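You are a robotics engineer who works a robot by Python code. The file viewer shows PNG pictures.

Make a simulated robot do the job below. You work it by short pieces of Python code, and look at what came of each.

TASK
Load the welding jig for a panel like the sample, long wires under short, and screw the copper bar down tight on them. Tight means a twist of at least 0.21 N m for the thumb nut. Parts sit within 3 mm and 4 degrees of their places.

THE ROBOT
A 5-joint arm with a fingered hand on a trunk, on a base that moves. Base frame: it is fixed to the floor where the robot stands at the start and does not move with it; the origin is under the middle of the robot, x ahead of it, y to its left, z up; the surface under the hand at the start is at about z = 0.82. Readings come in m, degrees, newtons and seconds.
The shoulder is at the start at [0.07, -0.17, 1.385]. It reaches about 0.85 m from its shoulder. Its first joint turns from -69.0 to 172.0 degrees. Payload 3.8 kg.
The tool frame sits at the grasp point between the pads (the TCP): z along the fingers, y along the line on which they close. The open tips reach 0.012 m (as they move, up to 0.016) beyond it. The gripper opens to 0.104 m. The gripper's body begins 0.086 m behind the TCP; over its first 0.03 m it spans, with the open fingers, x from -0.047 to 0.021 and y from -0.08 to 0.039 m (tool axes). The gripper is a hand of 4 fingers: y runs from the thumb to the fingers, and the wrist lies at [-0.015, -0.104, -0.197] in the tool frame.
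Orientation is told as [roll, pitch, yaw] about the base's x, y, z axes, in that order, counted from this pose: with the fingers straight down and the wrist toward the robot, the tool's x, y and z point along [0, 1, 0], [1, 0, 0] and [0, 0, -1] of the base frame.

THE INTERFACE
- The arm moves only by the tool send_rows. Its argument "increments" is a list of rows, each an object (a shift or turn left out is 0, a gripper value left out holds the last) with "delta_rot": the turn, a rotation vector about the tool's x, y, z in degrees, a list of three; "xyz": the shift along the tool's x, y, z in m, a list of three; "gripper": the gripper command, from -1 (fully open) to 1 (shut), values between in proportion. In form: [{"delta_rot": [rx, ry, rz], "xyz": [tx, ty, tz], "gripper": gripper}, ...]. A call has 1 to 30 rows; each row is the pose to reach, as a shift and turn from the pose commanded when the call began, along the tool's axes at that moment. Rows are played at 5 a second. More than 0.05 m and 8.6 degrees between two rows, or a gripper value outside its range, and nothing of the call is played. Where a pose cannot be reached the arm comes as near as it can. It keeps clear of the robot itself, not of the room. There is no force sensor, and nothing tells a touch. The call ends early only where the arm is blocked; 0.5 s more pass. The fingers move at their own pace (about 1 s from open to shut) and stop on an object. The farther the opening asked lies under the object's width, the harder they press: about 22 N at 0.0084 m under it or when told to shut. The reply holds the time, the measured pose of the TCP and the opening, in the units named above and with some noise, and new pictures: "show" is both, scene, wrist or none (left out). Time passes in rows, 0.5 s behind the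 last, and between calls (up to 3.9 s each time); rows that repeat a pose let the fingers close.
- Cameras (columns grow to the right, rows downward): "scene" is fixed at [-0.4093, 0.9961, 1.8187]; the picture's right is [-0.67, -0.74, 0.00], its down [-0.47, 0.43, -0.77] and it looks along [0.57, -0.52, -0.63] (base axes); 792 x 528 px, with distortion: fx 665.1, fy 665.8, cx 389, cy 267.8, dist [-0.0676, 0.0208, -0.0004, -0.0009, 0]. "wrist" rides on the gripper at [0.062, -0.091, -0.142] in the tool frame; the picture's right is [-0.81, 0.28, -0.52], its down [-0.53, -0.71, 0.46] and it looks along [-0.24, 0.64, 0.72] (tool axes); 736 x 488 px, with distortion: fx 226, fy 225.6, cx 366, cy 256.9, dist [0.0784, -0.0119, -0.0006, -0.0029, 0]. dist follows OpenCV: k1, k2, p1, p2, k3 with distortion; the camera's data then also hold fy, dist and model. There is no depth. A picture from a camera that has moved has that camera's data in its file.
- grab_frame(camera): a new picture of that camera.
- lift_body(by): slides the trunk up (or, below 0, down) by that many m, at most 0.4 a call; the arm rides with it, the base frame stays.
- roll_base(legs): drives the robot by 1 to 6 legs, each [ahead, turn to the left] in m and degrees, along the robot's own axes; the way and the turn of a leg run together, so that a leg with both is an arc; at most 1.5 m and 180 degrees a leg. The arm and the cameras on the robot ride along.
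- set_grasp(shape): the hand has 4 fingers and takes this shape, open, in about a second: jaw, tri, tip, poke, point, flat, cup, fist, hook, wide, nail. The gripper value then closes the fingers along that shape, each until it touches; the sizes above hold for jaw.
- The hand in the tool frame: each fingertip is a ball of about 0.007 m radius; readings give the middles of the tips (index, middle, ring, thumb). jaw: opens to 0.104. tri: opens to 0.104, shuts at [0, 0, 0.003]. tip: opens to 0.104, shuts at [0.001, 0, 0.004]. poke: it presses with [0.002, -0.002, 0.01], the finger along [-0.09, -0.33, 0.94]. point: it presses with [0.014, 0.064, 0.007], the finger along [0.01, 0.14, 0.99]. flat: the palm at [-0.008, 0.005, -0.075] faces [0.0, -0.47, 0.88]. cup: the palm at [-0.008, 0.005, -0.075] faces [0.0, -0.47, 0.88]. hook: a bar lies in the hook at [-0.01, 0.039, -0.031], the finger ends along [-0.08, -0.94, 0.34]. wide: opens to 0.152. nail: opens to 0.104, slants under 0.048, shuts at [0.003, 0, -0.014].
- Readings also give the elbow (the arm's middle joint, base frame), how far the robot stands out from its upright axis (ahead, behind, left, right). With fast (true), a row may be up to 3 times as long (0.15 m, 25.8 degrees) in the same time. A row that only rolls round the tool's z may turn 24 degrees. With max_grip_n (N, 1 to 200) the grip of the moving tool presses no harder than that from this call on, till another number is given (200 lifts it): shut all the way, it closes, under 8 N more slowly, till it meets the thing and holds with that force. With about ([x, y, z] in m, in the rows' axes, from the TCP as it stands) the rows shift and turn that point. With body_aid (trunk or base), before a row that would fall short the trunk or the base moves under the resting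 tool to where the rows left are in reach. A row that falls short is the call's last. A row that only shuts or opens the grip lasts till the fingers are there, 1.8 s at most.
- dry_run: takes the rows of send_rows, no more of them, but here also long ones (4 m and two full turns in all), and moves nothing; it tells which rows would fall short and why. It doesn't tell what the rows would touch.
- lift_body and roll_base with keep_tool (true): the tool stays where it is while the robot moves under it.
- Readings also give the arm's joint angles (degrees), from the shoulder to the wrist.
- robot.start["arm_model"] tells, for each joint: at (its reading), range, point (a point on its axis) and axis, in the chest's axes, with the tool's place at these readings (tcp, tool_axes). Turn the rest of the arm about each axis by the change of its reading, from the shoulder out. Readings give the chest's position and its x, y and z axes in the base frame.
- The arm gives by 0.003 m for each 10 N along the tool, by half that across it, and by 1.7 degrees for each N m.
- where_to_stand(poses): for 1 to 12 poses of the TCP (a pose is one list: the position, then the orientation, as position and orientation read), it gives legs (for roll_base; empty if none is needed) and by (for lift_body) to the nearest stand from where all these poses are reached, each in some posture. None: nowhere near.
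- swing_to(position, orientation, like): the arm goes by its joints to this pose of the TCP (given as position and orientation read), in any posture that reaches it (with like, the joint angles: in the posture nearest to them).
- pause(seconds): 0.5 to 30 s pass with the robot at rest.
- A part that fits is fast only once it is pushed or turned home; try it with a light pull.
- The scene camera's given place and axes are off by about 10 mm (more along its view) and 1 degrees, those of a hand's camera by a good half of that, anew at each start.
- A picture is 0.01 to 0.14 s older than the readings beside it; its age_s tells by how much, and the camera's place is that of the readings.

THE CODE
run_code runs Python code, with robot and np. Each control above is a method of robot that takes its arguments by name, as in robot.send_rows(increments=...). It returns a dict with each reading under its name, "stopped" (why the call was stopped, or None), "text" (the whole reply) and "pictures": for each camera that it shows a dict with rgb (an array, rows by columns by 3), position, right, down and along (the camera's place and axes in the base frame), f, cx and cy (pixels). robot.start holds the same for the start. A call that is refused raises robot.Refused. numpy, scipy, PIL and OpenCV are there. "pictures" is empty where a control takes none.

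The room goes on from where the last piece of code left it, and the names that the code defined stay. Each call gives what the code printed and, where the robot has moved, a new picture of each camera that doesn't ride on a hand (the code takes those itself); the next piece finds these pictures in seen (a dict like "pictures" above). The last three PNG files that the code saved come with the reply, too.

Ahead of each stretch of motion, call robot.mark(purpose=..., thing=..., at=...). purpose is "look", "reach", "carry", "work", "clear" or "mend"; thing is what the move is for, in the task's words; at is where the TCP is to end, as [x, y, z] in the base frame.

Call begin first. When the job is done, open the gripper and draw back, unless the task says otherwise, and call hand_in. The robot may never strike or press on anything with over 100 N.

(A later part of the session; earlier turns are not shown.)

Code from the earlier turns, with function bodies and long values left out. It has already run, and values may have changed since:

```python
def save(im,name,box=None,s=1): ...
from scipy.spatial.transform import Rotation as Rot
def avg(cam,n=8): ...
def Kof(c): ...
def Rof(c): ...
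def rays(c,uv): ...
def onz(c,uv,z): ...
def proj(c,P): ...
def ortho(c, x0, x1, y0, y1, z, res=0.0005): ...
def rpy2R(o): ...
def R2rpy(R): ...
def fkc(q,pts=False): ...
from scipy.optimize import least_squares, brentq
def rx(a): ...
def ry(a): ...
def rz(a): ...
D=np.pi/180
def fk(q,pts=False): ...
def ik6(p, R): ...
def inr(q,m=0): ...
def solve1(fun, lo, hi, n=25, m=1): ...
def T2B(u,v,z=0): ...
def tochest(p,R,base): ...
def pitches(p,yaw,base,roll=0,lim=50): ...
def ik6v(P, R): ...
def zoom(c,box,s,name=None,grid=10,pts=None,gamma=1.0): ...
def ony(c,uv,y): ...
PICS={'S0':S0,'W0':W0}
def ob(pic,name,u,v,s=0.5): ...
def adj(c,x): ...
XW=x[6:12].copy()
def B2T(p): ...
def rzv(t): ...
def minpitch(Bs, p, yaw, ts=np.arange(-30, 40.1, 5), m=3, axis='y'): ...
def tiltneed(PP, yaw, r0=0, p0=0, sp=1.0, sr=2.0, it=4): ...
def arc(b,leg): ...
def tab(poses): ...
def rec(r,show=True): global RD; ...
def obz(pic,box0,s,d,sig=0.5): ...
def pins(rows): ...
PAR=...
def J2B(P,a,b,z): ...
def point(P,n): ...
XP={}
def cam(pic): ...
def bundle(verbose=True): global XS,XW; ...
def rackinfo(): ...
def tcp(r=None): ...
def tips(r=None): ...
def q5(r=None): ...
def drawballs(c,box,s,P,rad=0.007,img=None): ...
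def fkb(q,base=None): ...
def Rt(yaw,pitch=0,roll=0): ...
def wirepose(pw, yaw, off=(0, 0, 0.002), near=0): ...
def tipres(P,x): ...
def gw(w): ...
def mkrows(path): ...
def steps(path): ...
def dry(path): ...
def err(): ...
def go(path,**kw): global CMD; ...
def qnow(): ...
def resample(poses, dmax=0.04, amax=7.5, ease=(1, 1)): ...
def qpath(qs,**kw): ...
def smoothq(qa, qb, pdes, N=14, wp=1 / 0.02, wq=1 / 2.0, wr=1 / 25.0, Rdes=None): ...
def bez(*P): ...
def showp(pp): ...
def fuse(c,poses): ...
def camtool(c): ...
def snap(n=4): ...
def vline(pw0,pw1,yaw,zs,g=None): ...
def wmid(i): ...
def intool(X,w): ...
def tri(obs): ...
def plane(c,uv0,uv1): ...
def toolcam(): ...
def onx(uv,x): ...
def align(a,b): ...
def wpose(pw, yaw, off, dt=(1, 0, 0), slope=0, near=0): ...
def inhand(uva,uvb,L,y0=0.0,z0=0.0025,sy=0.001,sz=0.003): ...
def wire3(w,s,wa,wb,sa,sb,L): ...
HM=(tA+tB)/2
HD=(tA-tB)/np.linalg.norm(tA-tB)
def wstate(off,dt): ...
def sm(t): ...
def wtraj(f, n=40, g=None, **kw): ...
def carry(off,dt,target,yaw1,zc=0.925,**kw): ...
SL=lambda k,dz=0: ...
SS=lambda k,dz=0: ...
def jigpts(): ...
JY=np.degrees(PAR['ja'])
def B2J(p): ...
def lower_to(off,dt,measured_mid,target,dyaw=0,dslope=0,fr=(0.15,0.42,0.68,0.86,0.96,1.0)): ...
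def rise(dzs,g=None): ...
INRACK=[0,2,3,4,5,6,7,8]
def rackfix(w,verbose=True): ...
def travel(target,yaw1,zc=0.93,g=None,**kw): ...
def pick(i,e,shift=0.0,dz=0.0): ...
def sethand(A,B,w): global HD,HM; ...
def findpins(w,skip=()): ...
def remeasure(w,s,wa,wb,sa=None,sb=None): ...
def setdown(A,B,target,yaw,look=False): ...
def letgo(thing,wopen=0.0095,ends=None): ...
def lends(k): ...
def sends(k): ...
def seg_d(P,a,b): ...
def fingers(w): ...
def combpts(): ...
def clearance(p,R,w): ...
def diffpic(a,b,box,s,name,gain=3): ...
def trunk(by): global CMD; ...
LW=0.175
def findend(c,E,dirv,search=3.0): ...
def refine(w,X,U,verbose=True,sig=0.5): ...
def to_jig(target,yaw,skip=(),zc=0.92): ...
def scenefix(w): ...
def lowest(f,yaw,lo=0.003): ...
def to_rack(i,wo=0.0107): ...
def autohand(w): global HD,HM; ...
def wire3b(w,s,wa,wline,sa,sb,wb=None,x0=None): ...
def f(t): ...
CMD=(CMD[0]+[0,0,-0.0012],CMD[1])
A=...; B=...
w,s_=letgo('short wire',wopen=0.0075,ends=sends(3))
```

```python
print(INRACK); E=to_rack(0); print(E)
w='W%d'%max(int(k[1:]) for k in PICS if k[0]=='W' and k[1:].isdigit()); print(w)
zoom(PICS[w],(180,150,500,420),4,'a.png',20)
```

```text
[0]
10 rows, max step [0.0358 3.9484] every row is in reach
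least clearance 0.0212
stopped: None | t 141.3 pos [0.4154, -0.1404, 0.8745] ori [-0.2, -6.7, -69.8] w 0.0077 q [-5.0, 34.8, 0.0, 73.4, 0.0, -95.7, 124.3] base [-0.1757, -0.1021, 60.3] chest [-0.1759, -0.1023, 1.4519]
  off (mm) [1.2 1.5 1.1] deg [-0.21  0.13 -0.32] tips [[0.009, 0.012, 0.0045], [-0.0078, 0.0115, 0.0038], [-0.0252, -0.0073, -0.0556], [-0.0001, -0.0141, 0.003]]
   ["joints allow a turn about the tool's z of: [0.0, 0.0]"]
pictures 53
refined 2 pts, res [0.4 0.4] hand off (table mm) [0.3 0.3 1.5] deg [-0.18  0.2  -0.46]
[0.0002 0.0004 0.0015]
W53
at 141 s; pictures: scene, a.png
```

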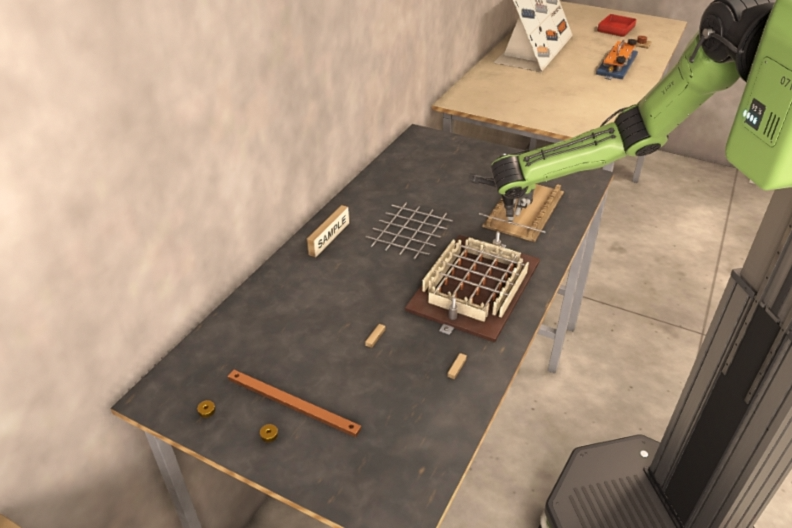

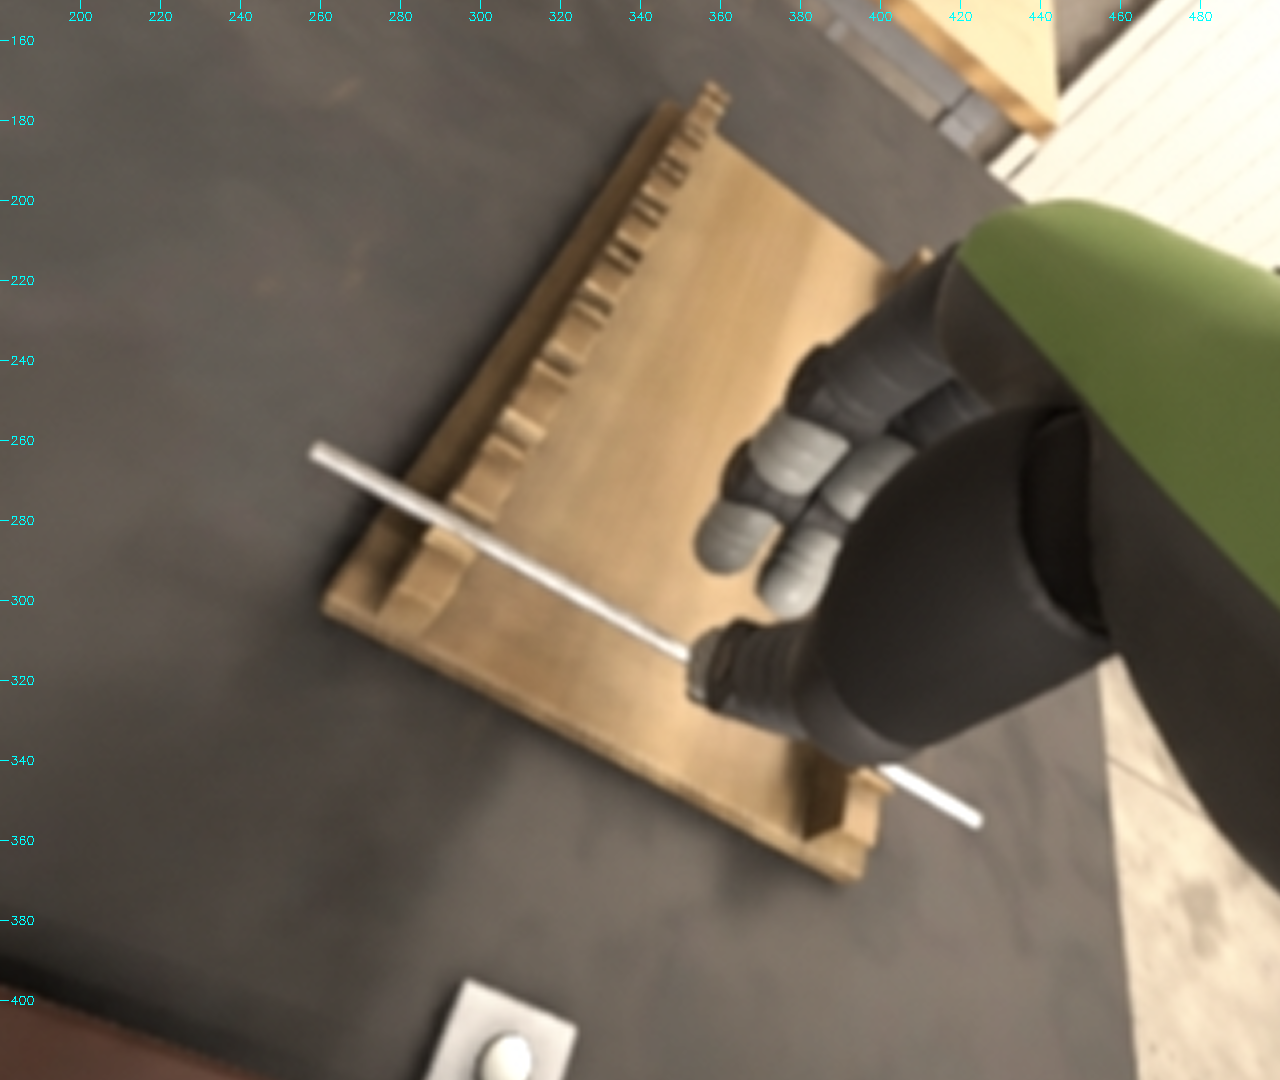

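```python
DEST=SS(4,0.004)
_rf=rackfix
def rackfix(w):
    return _rf(w) if INRACK else None
w,s_=pick(0,E*[0.8,0.7,0.5]); autohand(w)
```

```text
stopped: None | t 143.7 pos [0.4145, -0.1417, 0.8489] ori [-0.3, -4.6, -69.7] w 0.0 q [-3.5, 33.3, 0.0, 67.4, 0.0, -89.8, 123.8] base [-0.1758, -0.1022, 60.3] chest [-0.1758, -0.1024, 1.4519]
  off (mm) [0.5 0.5 0.2] deg [-0.11  0.28 -0.22] tips [[0.0091, 0.008, 0.0038], [-0.0086, 0.0079, 0.0048], [-0.0248, -0.0066, -0.0613], [0.0, -0.007, 0.0034]]
   ["joints allow a turn about the tool's z of: [0.0, 0.0]"]
stopped: None | t 145.0 pos [0.4142, -0.1413, 0.8754] ori [-0.2, -6.7, -69.6] w 0.0 q [-5.1, 34.8, 0.0, 73.9, 0.0, -96.0, 124.2] base [-0.1758, -0.1022, 60.3] chest [-0.1758, -0.1023, 1.4519]
  off (mm) [0.2 0.8 0.7] deg [-0.1   0.18 -0.12] tips [[0.0091, 0.008, 0.0038], [-0.0086, 0.0079, 0.0048], [-0.0253, -0.0061, -0.0637], [0.0, -0.007, 0.0034]]
   ["joints allow a turn about the tool's z of: [0.0, 0.0]"]
pictures 54
ends px [272.2812 239.5802] [443.3487 351.8884]
in hand [-0.0015 -0.0002  0.0006] [ 0.4 -3.3]
at 145 s; pictures: scene, a.png, b.png
```

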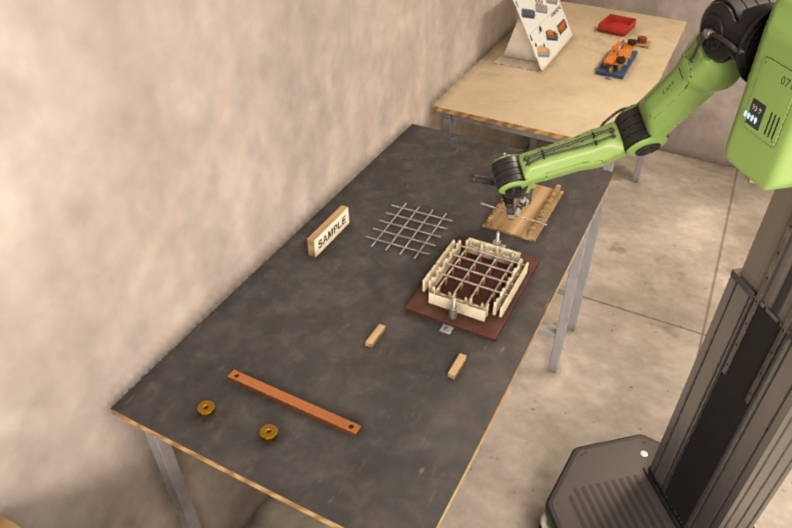

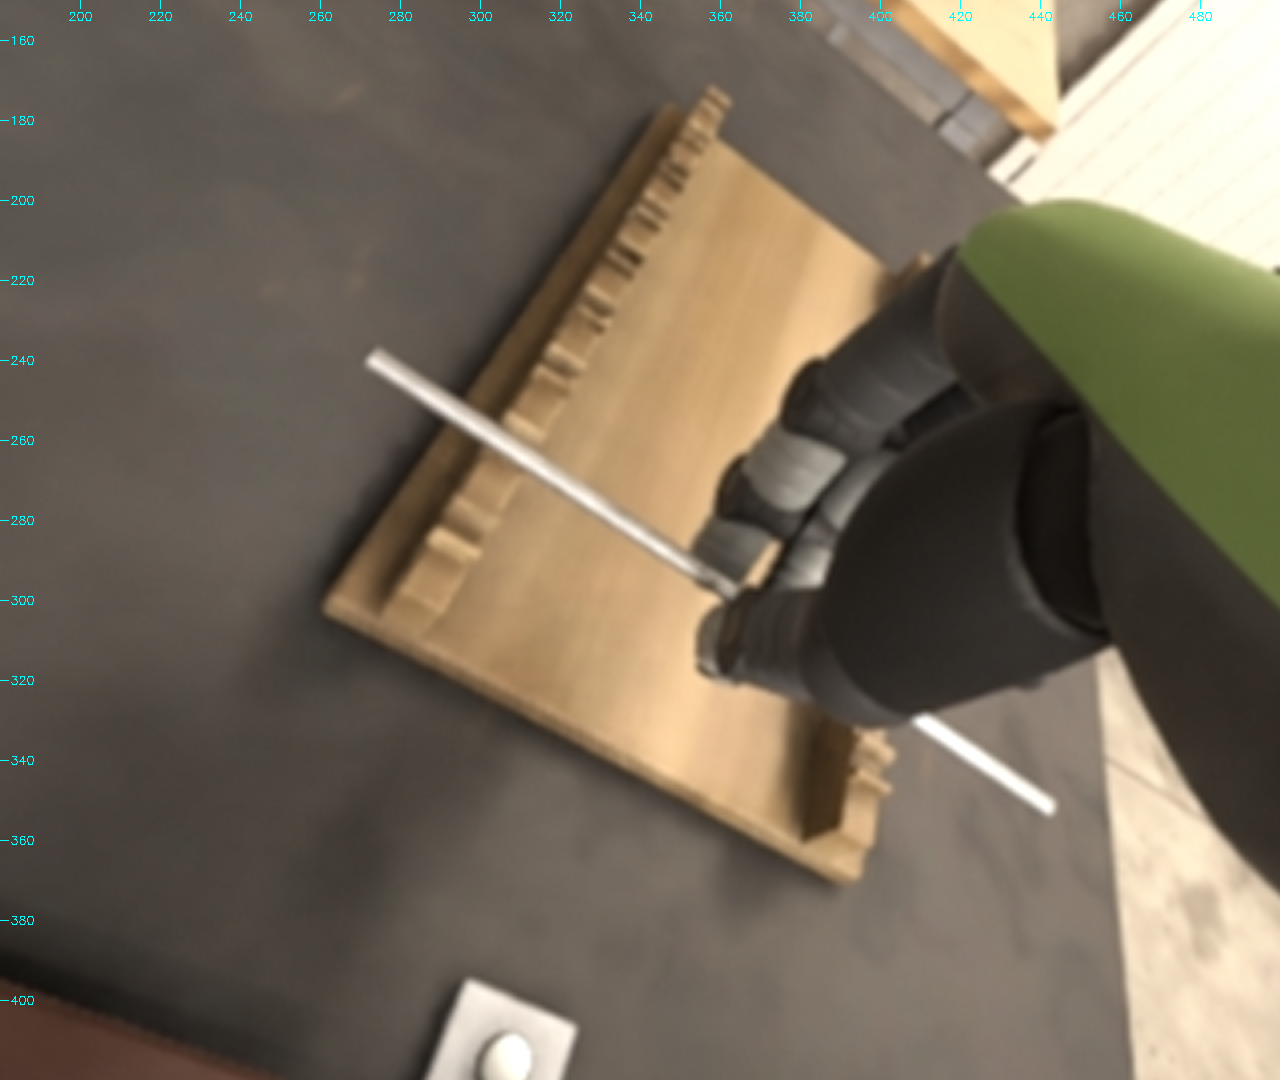

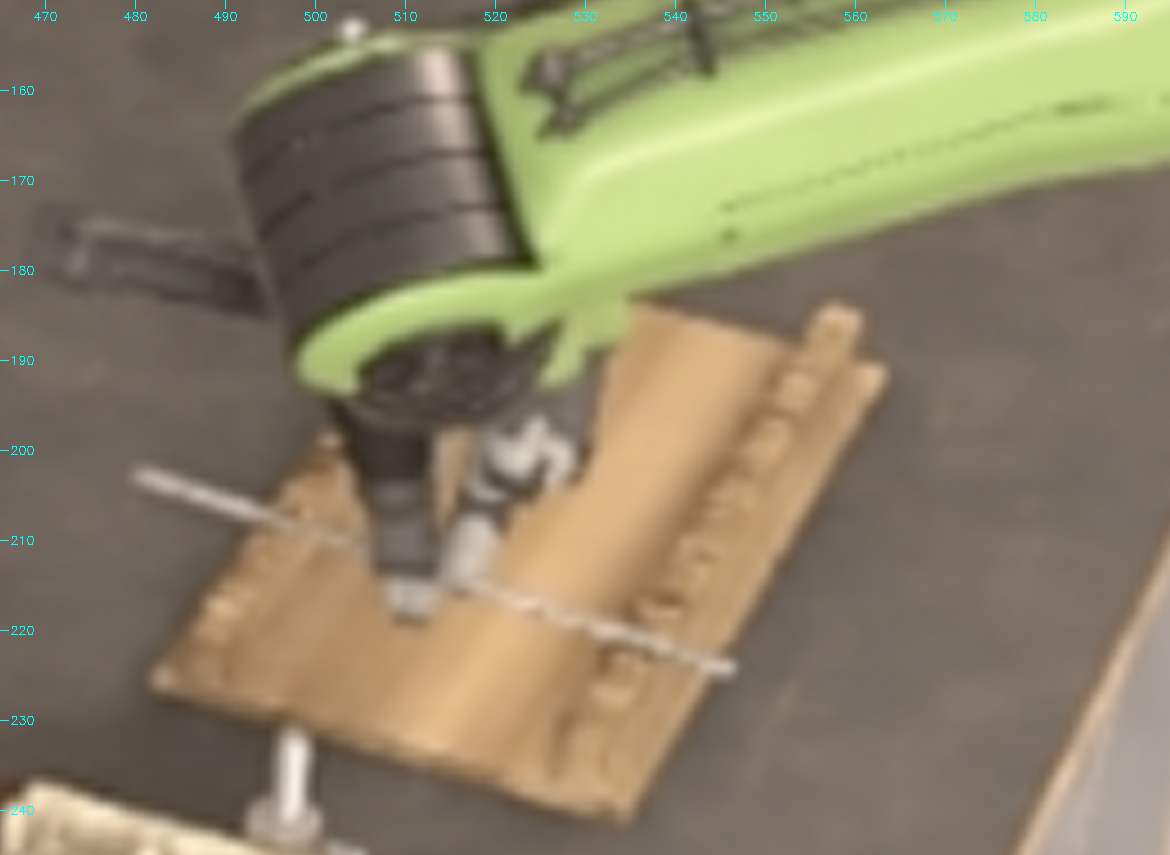

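```python
for _ in range(3): A,B=remeasure(w,s_,np.array([272.3,239.6]),np.array([443.35,351.9]),np.array([479.9,202.5]),np.array([546.6,224.3]))
w2,s2=snap(4); hm,hd=HM.copy(),HD.copy(); autohand(w2); HM,HD=hm,hd
print(lowest(lambda dz:SS(4,dz),JY-90))
```

```text
ends (jig) [ 0.0869 -0.2345  0.88  ] [-0.0879 -0.2353  0.8702] in hand [-0.0016 -0.0003  0.0004] [ 0.2 -3.4]
ends (jig) [ 0.0869 -0.2343  0.8802] [-0.0879 -0.2354  0.8702] in hand [-0.0016 -0.0003  0.0003] [ 0.2 -3.5]
ends (jig) [ 0.0869 -0.2342  0.8803] [-0.088  -0.2354  0.8701] in hand [-0.0017 -0.0004  0.0003] [ 0.1 -3.5]
pictures 55
ends px [272.2817 239.5794] [443.3484 351.8889]
in hand [-0.0015 -0.0002  0.0006] [ 0.4 -3.3]
0.003
at 145 s; pictures: none, as the robot has not moved
```

```python
r=robot.pause(seconds=1.0); w2,s2=snap(4); hm,hd=HM.copy(),HD.copy(); autohand(w2); HM,HD=hm,hd
```

```text
pictures 56
ends px [271.0769 241.4386] [443.6954 349.033 ]
in hand [-0.0017 -0.0001  0.0001] [-1.3 -3.6]
at 146 s; pictures: scene
```

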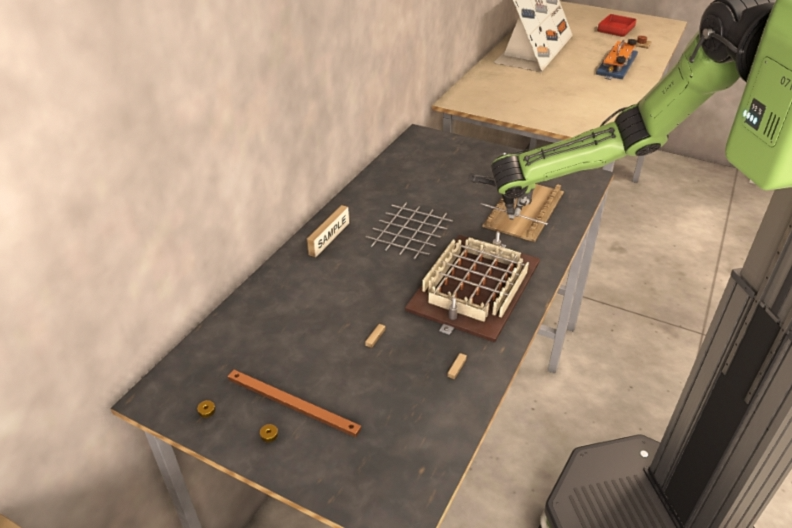

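```python
r=robot.pause(seconds=2.0); w2,s2=snap(4); 
zoom(PICS[w2],(180,150,500,420),4,'a.png',20); zoom(PICS[s2],(465,150,595,245),9,'b.png',10,gamma=0.8)
print(r['text'][:600])
hm,hd=HM.copy(),HD.copy(); autohand(w2); HM,HD=hm,hd
```

```text
pictures 57
time: 148.0
position: [0.4143, -0.1414, 0.8754]
orientation: [-0.2, -6.7, -69.6]
gripper_width: 0.0
shape: tri
fingertips: [[0.0093, 0.0073, 0.0048], [-0.0091, 0.0076, 0.0047], [-0.0247, -0.0044, -0.0639], [0.0, -0.007, 0.0034]]
joint angles: [-5.1, 34.8, 0.0, 73.9, 0.0, -96.0, 124.2]
elbow: [0.1771, -0.2178, 1.1717]
trunk travel left (down, up): [-0.902, 0.038]
robot x, y, heading: [-0.1758, -0.1022, 60.3]
stands out: [0.408, 0.272, 0.309, 0.568]
chest position: [-0.1758, -0.1023, 1.4519]
chest axes: [[0.4985, 0.8669, 0.0], [-0.8669, 0.4985, 0.0003], [0.0002, -0.0001, 1.0]]
ends px [271.0728 241.4457] [443.7861 349.0764]
in hand [-0.0017 -0.0001  0.0001] [-1.3 -3.5]
at 148 s; pictures: scene, a.png, b.png
```

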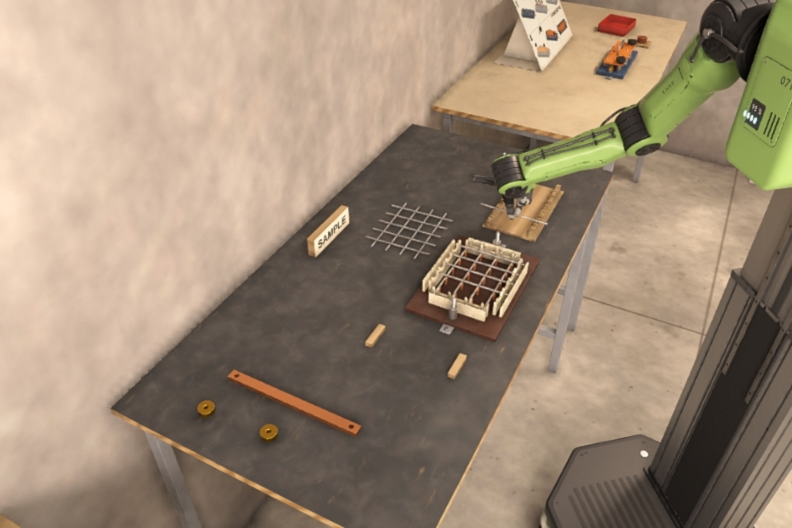

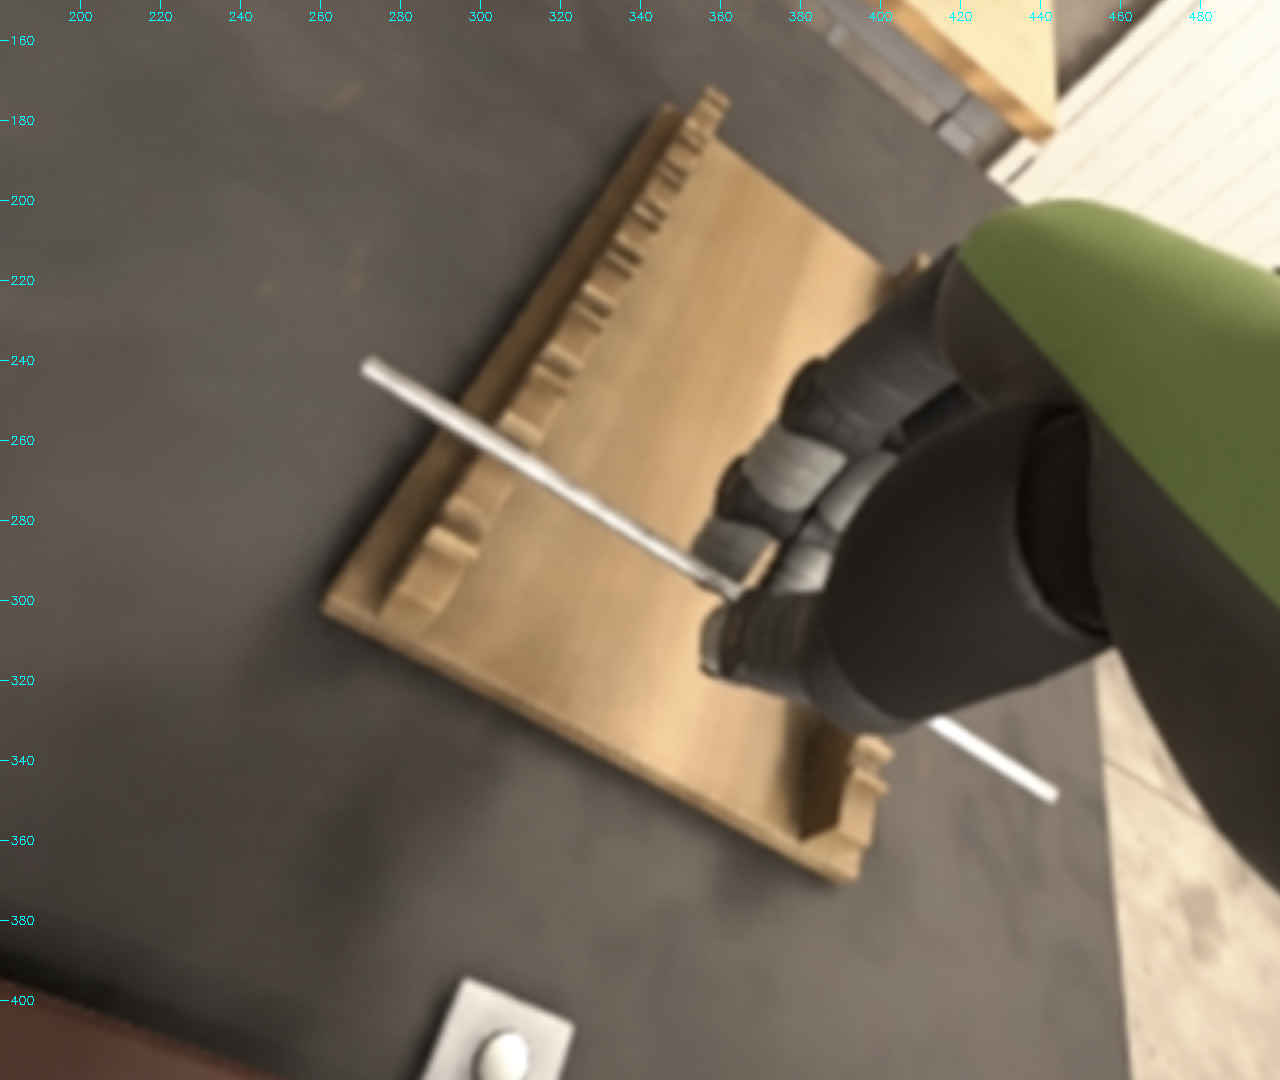

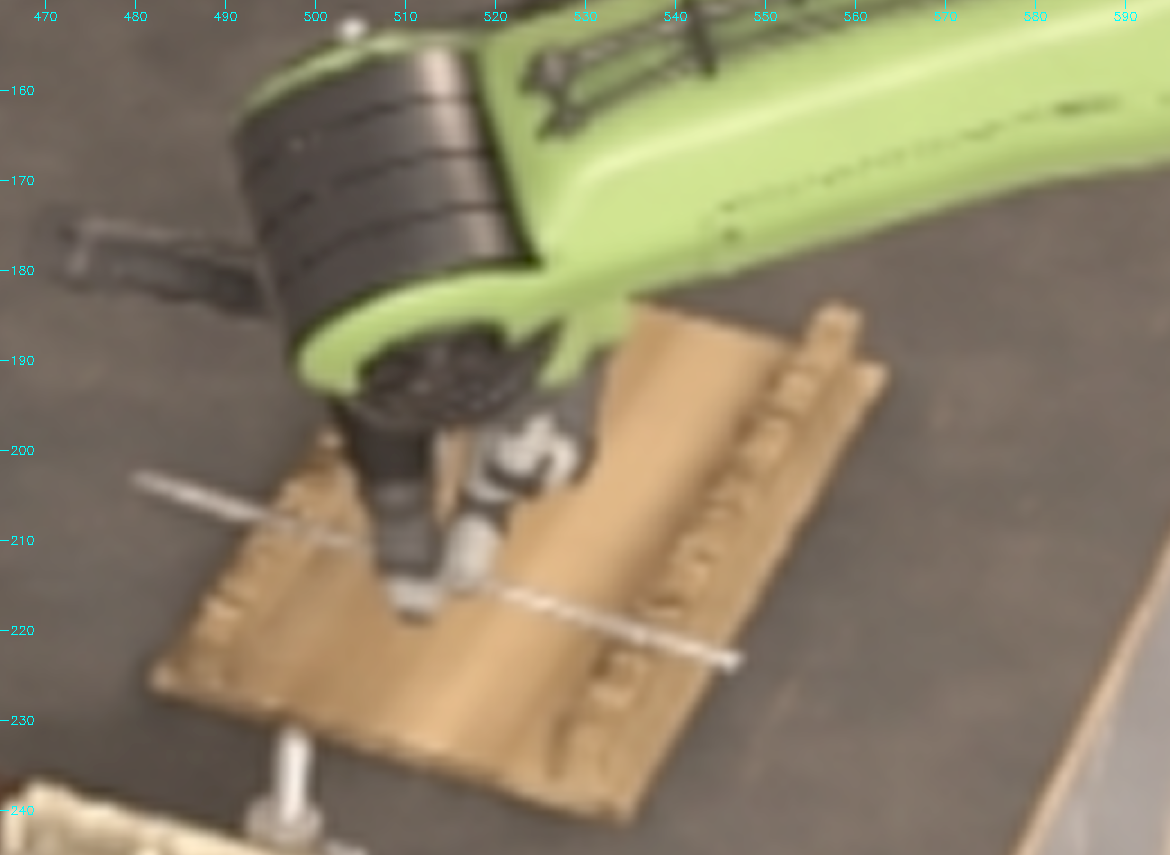

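```python
w,s_=w2,s2
for _ in range(3): A,B=remeasure(w,s_,np.array([271.07,241.44]),np.array([443.75,349.05]),np.array([479.8,202.9]),np.array([547.4,223.5]))
print('lowest',lowest(lambda dz:SS(4,dz),JY-90))
for dz in (0.003,0.006,0.01):
    s=wpose(SS(4,dz),JY-90,HM,HD); print(dz,clearance(s[0],s[1],0.002),clearance(s[0],s[1],0.007), R2rpy(s[1]))
robot.mark(purpose='carry',thing='short wire',at=np.array(SS(4,0.004)).tolist())
w,s_=to_jig(SS(4,0.032),JY-90,zc=0.925); scenefix(w)
```

```text
ends (jig) [ 0.0867 -0.2326  0.88  ] [-0.0882 -0.2381  0.8707] in hand [-0.0019  0.0001  0.0002] [-1.3 -3.4]
ends (jig) [ 0.0866 -0.2322  0.8804] [-0.0883 -0.2383  0.8706] in hand [-0.002  0.     0.   ] [-1.5 -3.6]
ends (jig) [ 0.0865 -0.232   0.8806] [-0.0883 -0.2383  0.8706] in hand [-0.002  -0.     -0.0001] [-1.5 -3.7]
lowest 0.003
0.003 0.002010269166235019 0.0011667628503223872 [ -4.2884  20.3743 -71.3833]
0.006 0.0032625246339807526 0.002177748573359589 [ -4.2862  20.3033 -71.3826]
0.01 0.003886043910663479 0.0027250279128785727 [ -4.2834  20.2099 -71.3816]
14 rows, max step [0.0278 2.7564] every row is in reach
least clearance 0.0176
stopped: None | t 151.8 pos [0.3078, 0.1516, 0.887] ori [-4.3, 19.7, -71.4] w 0.0 q [18.0, 12.5, 0.0, 69.9, 0.0, -101.6, 124.1] base [-0.1758, -0.1022, 60.3] chest [-0.1759, -0.1023, 1.4519]
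  off (mm) [ 0.5 -0.2 -1.4] deg [-0.03  0.02 -0.01] tips [[0.008, 0.0056, 0.0031], [-0.0088, 0.0055, 0.0032], [-0.0247, -0.0044, -0.0639], [0.0, -0.0036, 0.0018]]
   ["joints allow a turn about the tool's z of: [0.0, 0.0]"]
pictures 58
ends (jig) [0.0884 0.0751 0.887 ] [-0.0866  0.0751  0.8872] px [271.5 241.7 444.  348.6] [426.8 270.  502.  294.5]
Traceback (most recent call last):
  File "code88", line 7, in <module>
    w,s_=to_jig(SS(4,0.032),JY-90,zc=0.925); scenefix(w)
                                             ~~~~~~~~^^^
  File "code60", line 8, in scenefix
    return refine(w,X,U)
  File "code58", line 11, in refine
    return _rf(w,X,U,verbose,sig)
TypeError: rackfix() takes from 1 to 2 positional arguments but 5 were given
at 152 s; pictures: scene, a.png, b.png
```

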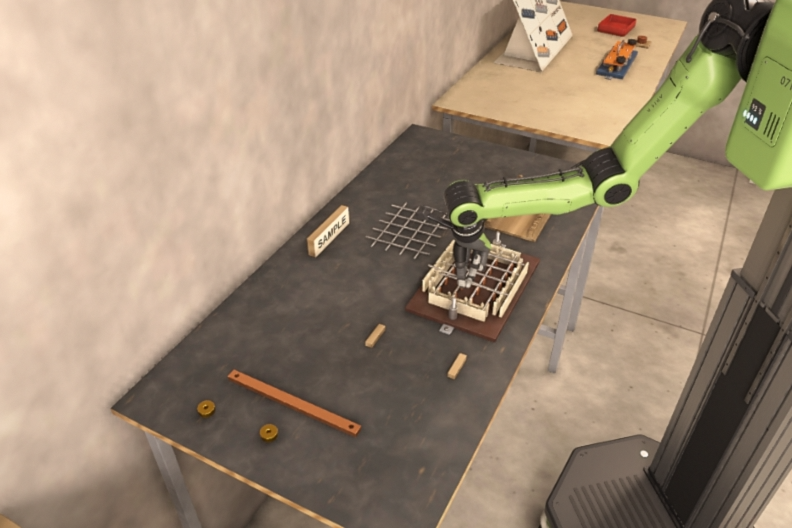

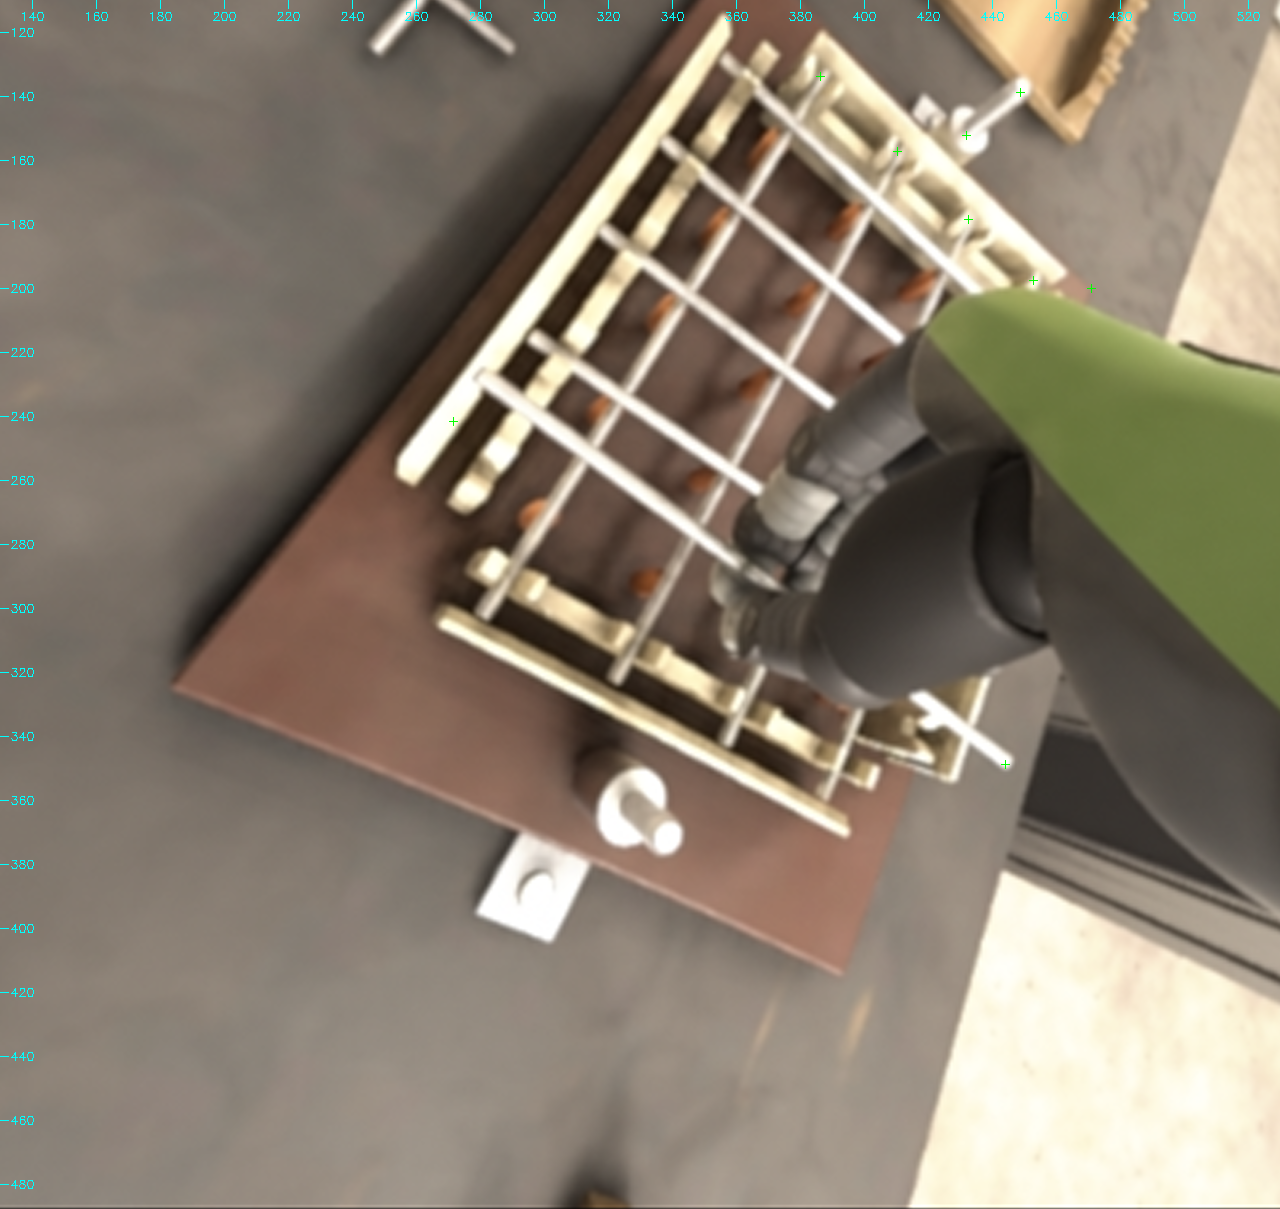

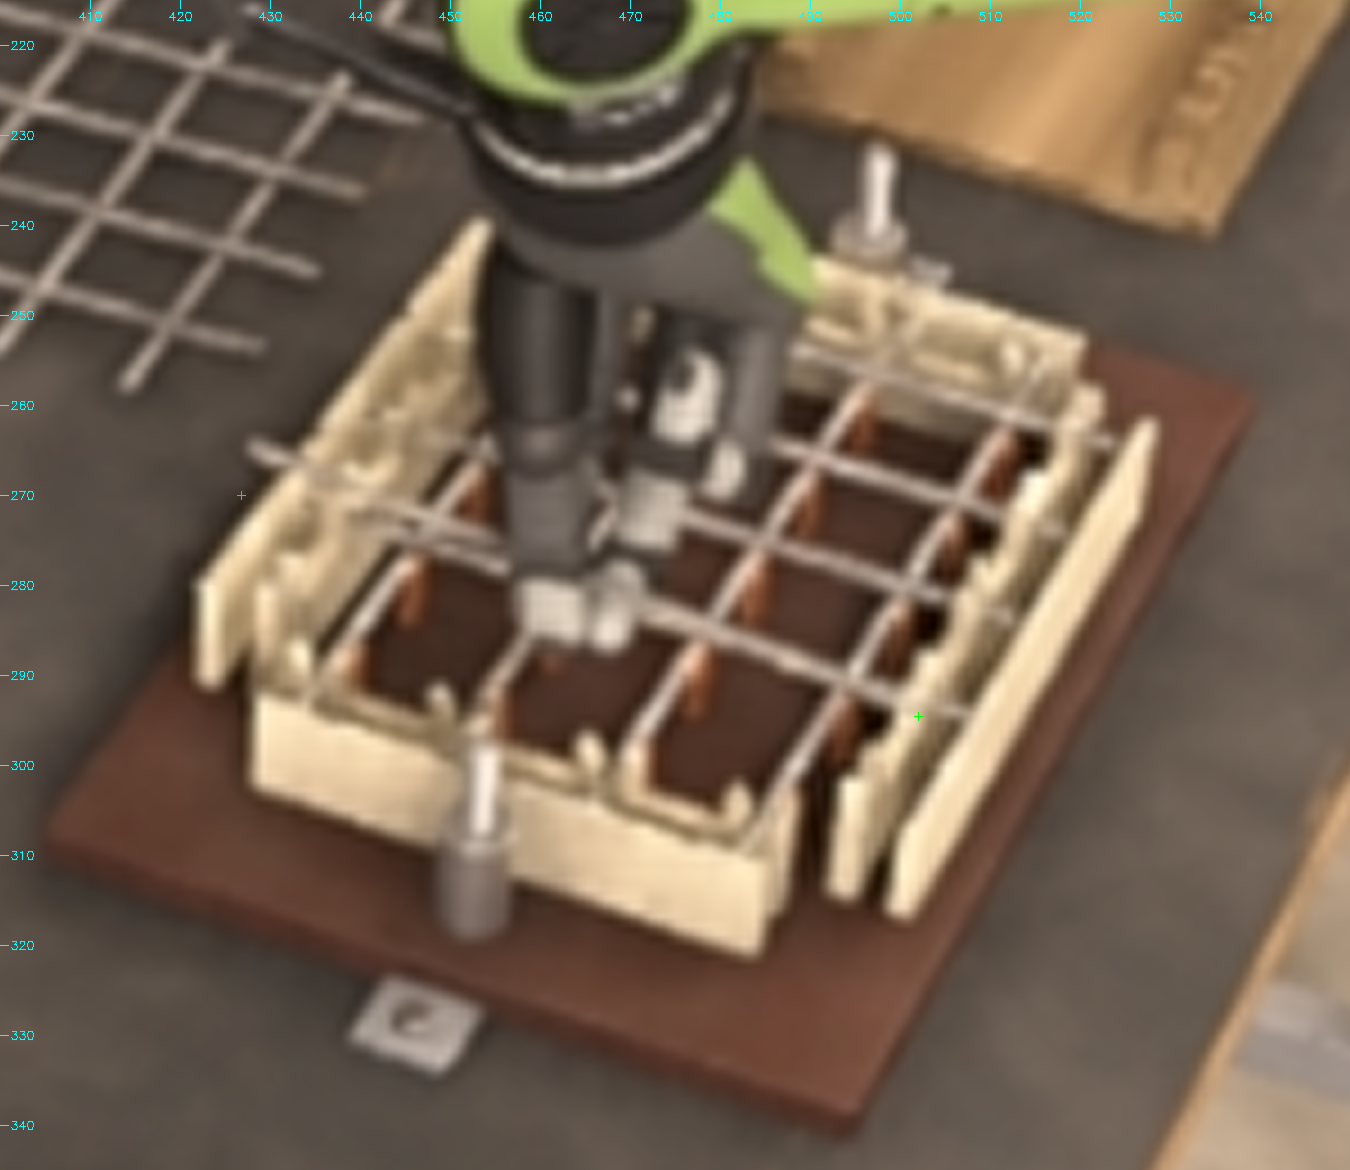

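```python
def refine(w,X,U,verbose=True,sig=0.5):
    if len(X)==0: return camtool(PICS[w])[0]-CMD[0]
    def f(x): return np.r_[((proj(adj(adj(PICS[w],x),XW),X)-U)/sig).ravel(),x[:3]/0.0008,x[3:]/(0.12*D)]
    XP[w]=least_squares(f,np.zeros(6),loss='soft_l1',f_scale=1.5,x_scale=0.001).x
    p,R=camtool(adj(PICS[w],XP[w])); e=p-CMD[0]; er=Rot.from_matrix(R@CMD[1].T).as_rotvec(degrees=True)
    if verbose: print('refined',len(X),'pts, res',np.abs(proj(cam(w),X)-U).max(1).round(1),'hand off (table mm)',(B2T(e)*1000).round(1),'deg',B2T(er).round(2))
    return e
w,s_=snap(6)
zoom(PICS[w],(260,205,320,255),20,'a.png',5,gamma=3); zoom(PICS[s_],(420,255,515,305),14,'b.png',5,gamma=1.3); zoom(PICS[w],(340,260,460,365),10,'c.png',5)
```

```text
pictures 59
at 152 s; pictures: a.png, b.png, c.png
```

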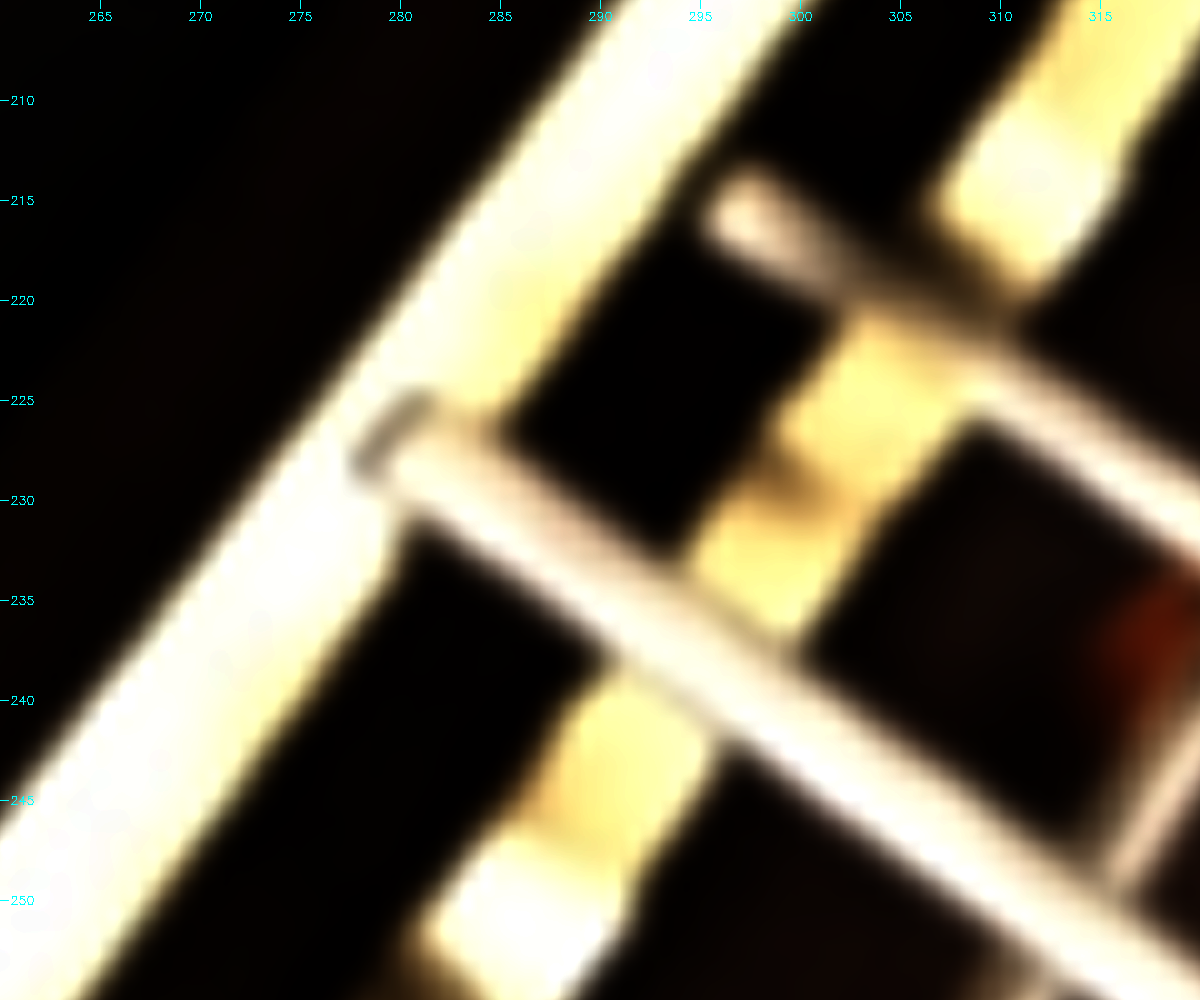

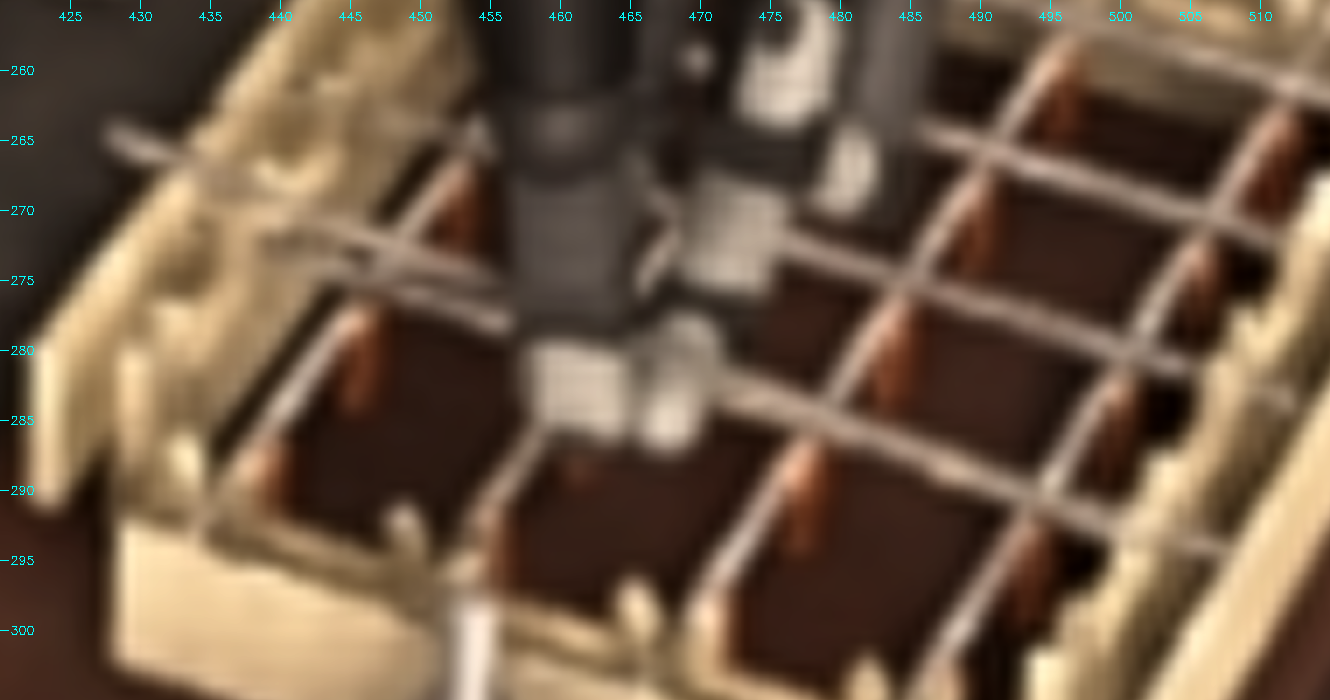

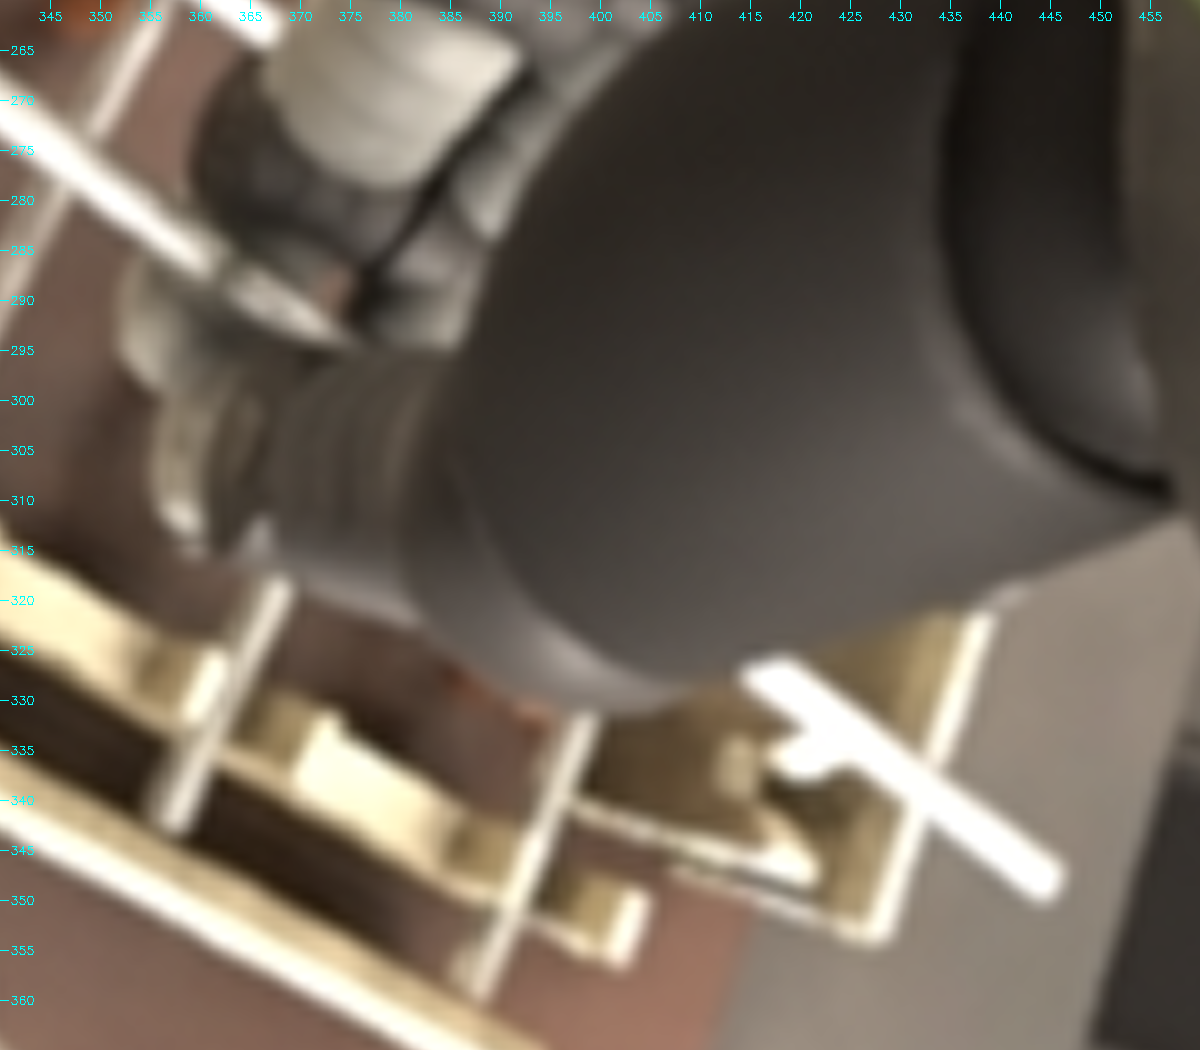

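```python
X=[point(PAR,'st0'),point(PAR,'st1')]
print(proj(cam(w),X))
zoom(PICS[w],(305,335,355,385),14,'a.png',5,proj(cam(w),X),gamma=2); zoom(PICS[w],(415,120,465,170),14,'b.png',5,proj(cam(w),X),gamma=2)
def wire_free(w,s,wa,wb,sa,sb):
    cw,cs=cam(w),cam(s); p,R=camtool(adj(PICS[w],XP.get(w,np.zeros(6)))); x0=np.r_[p+R@(HM+HD*LW/2),p+R@(HM-HD*LW/2)]
    def f(x):
        A,B=x[:3],x[3:]; r=[[(np.linalg.norm(A-B)-LW)/0.0004],(x-x0)/0.02,[((A+B)/2-p)@R[:,1]/0.002]]
        for c,X,u,sg in ((cw,A,wa,0.5),(cw,B,wb,0.6),(cs,A,sa,0.3),(cs,B,sb,0.8)):
            if u is not None: r.append((proj(c,X)[0]-u)/sg)
        return np.concatenate(r)
    o=least_squares(f,x0,x_scale=0.01); x=o.x; A,B=x[:3],x[3:]; sethand(A,B,w)
    print('ends (jig)',B2J(A),B2J(B),'in hand',HM,np.degrees(np.arcsin(HD[1:])).round(1),o.fun[-8:].round(1)); return A,B
A,B=wire_free(w,s_,np.array([279.3,226.7]),np.array([445.2,348.5]),np.array([427.9,264.6]),np.array([501.8,294.0]))
```

```text
[[448.8647 138.6716]
 [337.6098 371.7997]]
ends (jig) [0.0897 0.0657 0.8953] [-0.085   0.0752  0.8899] in hand [-0.001   0.0025 -0.0069] [ 0.8 -6.5] [-0.4  0.2 -0.2  0.2  0.9 -0.3 -0.4 -0.8]
at 152 s; pictures: a.png, b.png
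```

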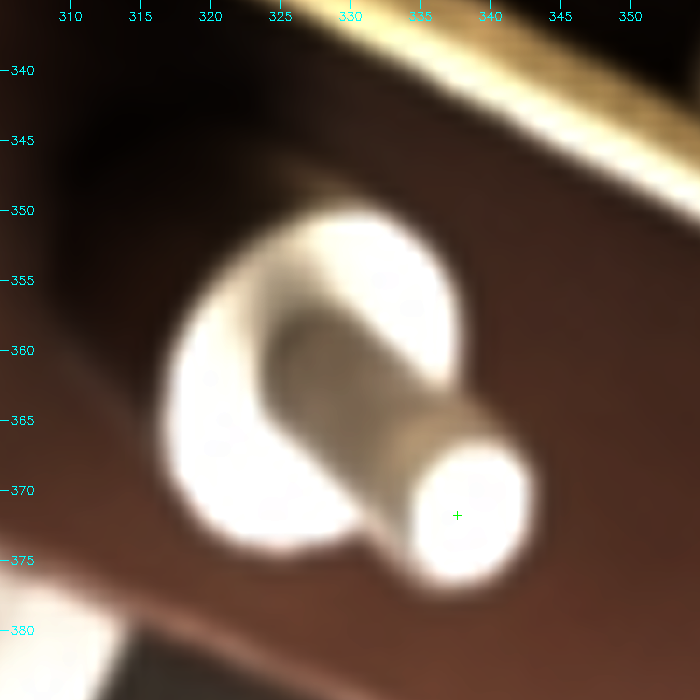

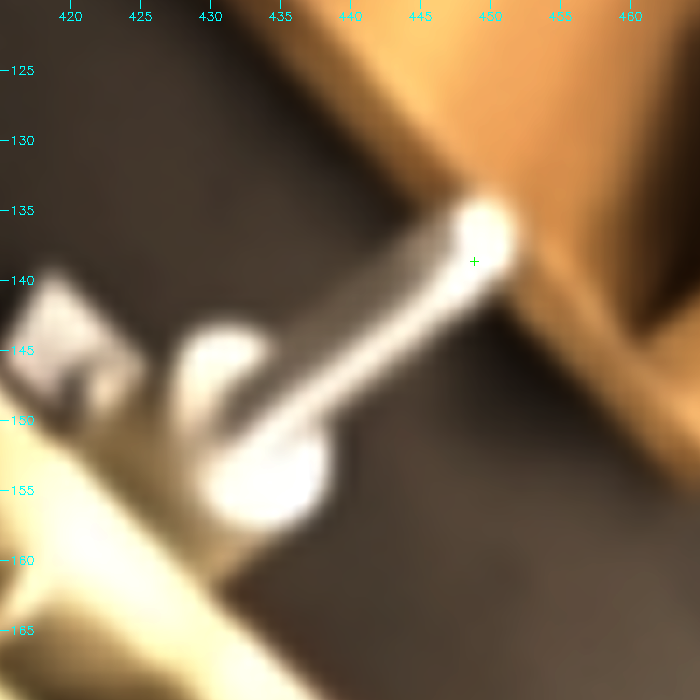

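```python
refine(w,X,np.array([[449.6,136.9],[338.5,371.5]]))
A,B=wire_free(w,s_,np.array([279.3,226.7]),np.array([445.2,348.5]),np.array([427.9,264.6]),np.array([501.8,294.0]))
LWP=np.array([J2B(PAR,a,b,0.8526) for a in (-0.01915,0.01915) for b in np.linspace(-0.1,0.1,201)])
def clw(p,R,w):
    P=(LWP-p)@R; return min((seg_d(P,a,b)-r-0.002).min() for a,b,r in fingers(w))
for dz in (0.004,0.006,0.008,0.01,0.012,0.014):
    s=wpose(SS(4,dz),JY-90,HM,HD); gap=s[0]+s[1]@[-0.001,-0.0005,0.0035]
    print(dz,np.round([clearance(s[0],s[1],0.0),clearance(s[0],s[1],0.007),clw(s[0],s[1],0.0),clw(s[0],s[1],0.007)],4), R2rpy(s[1]).round(1),B2J(gap))
```

```text
refined 2 pts, res [0.4 0.1] hand off (table mm) [ 0.8 -0.5 -2.5] deg [ 0.01  0.04 -0.09]
ends (jig) [0.0895 0.0666 0.8959] [-0.0852  0.0758  0.889 ] in hand [-0.0011  0.002  -0.0077] [ 0.4 -6.9] [-0.3  0.1 -0.   0.1  0.7 -0.2 -0.5 -0.2]
0.004 [-0.004  -0.0055 -0.0001 -0.0004] [ -6.7  20.3 -69.3] [-0.0013  0.0824  0.851 ]
0.006 [-0.0032 -0.0035  0.0002 -0.    ] [ -6.7  20.3 -69.3] [-0.0013  0.0824  0.853 ]
0.008 [-0.0017 -0.0016  0.0006  0.0004] [ -6.7  20.2 -69.3] [-0.0013  0.0824  0.855 ]
0.01 [0.     0.0004 0.0012 0.0008] [ -6.7  20.2 -69.3] [-0.0013  0.0824  0.857 ]
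0.012 [0.0018 0.0024 0.0022 0.0016] [ -6.7  20.2 -69.3] [-0.0013  0.0824  0.859 ]
0.014 [0.0037 0.0034 0.003  0.0026] [ -6.7  20.1 -69.3] [-0.0013  0.0824  0.861 ]
at 152 s; pictures: none, as the robot has not moved
```

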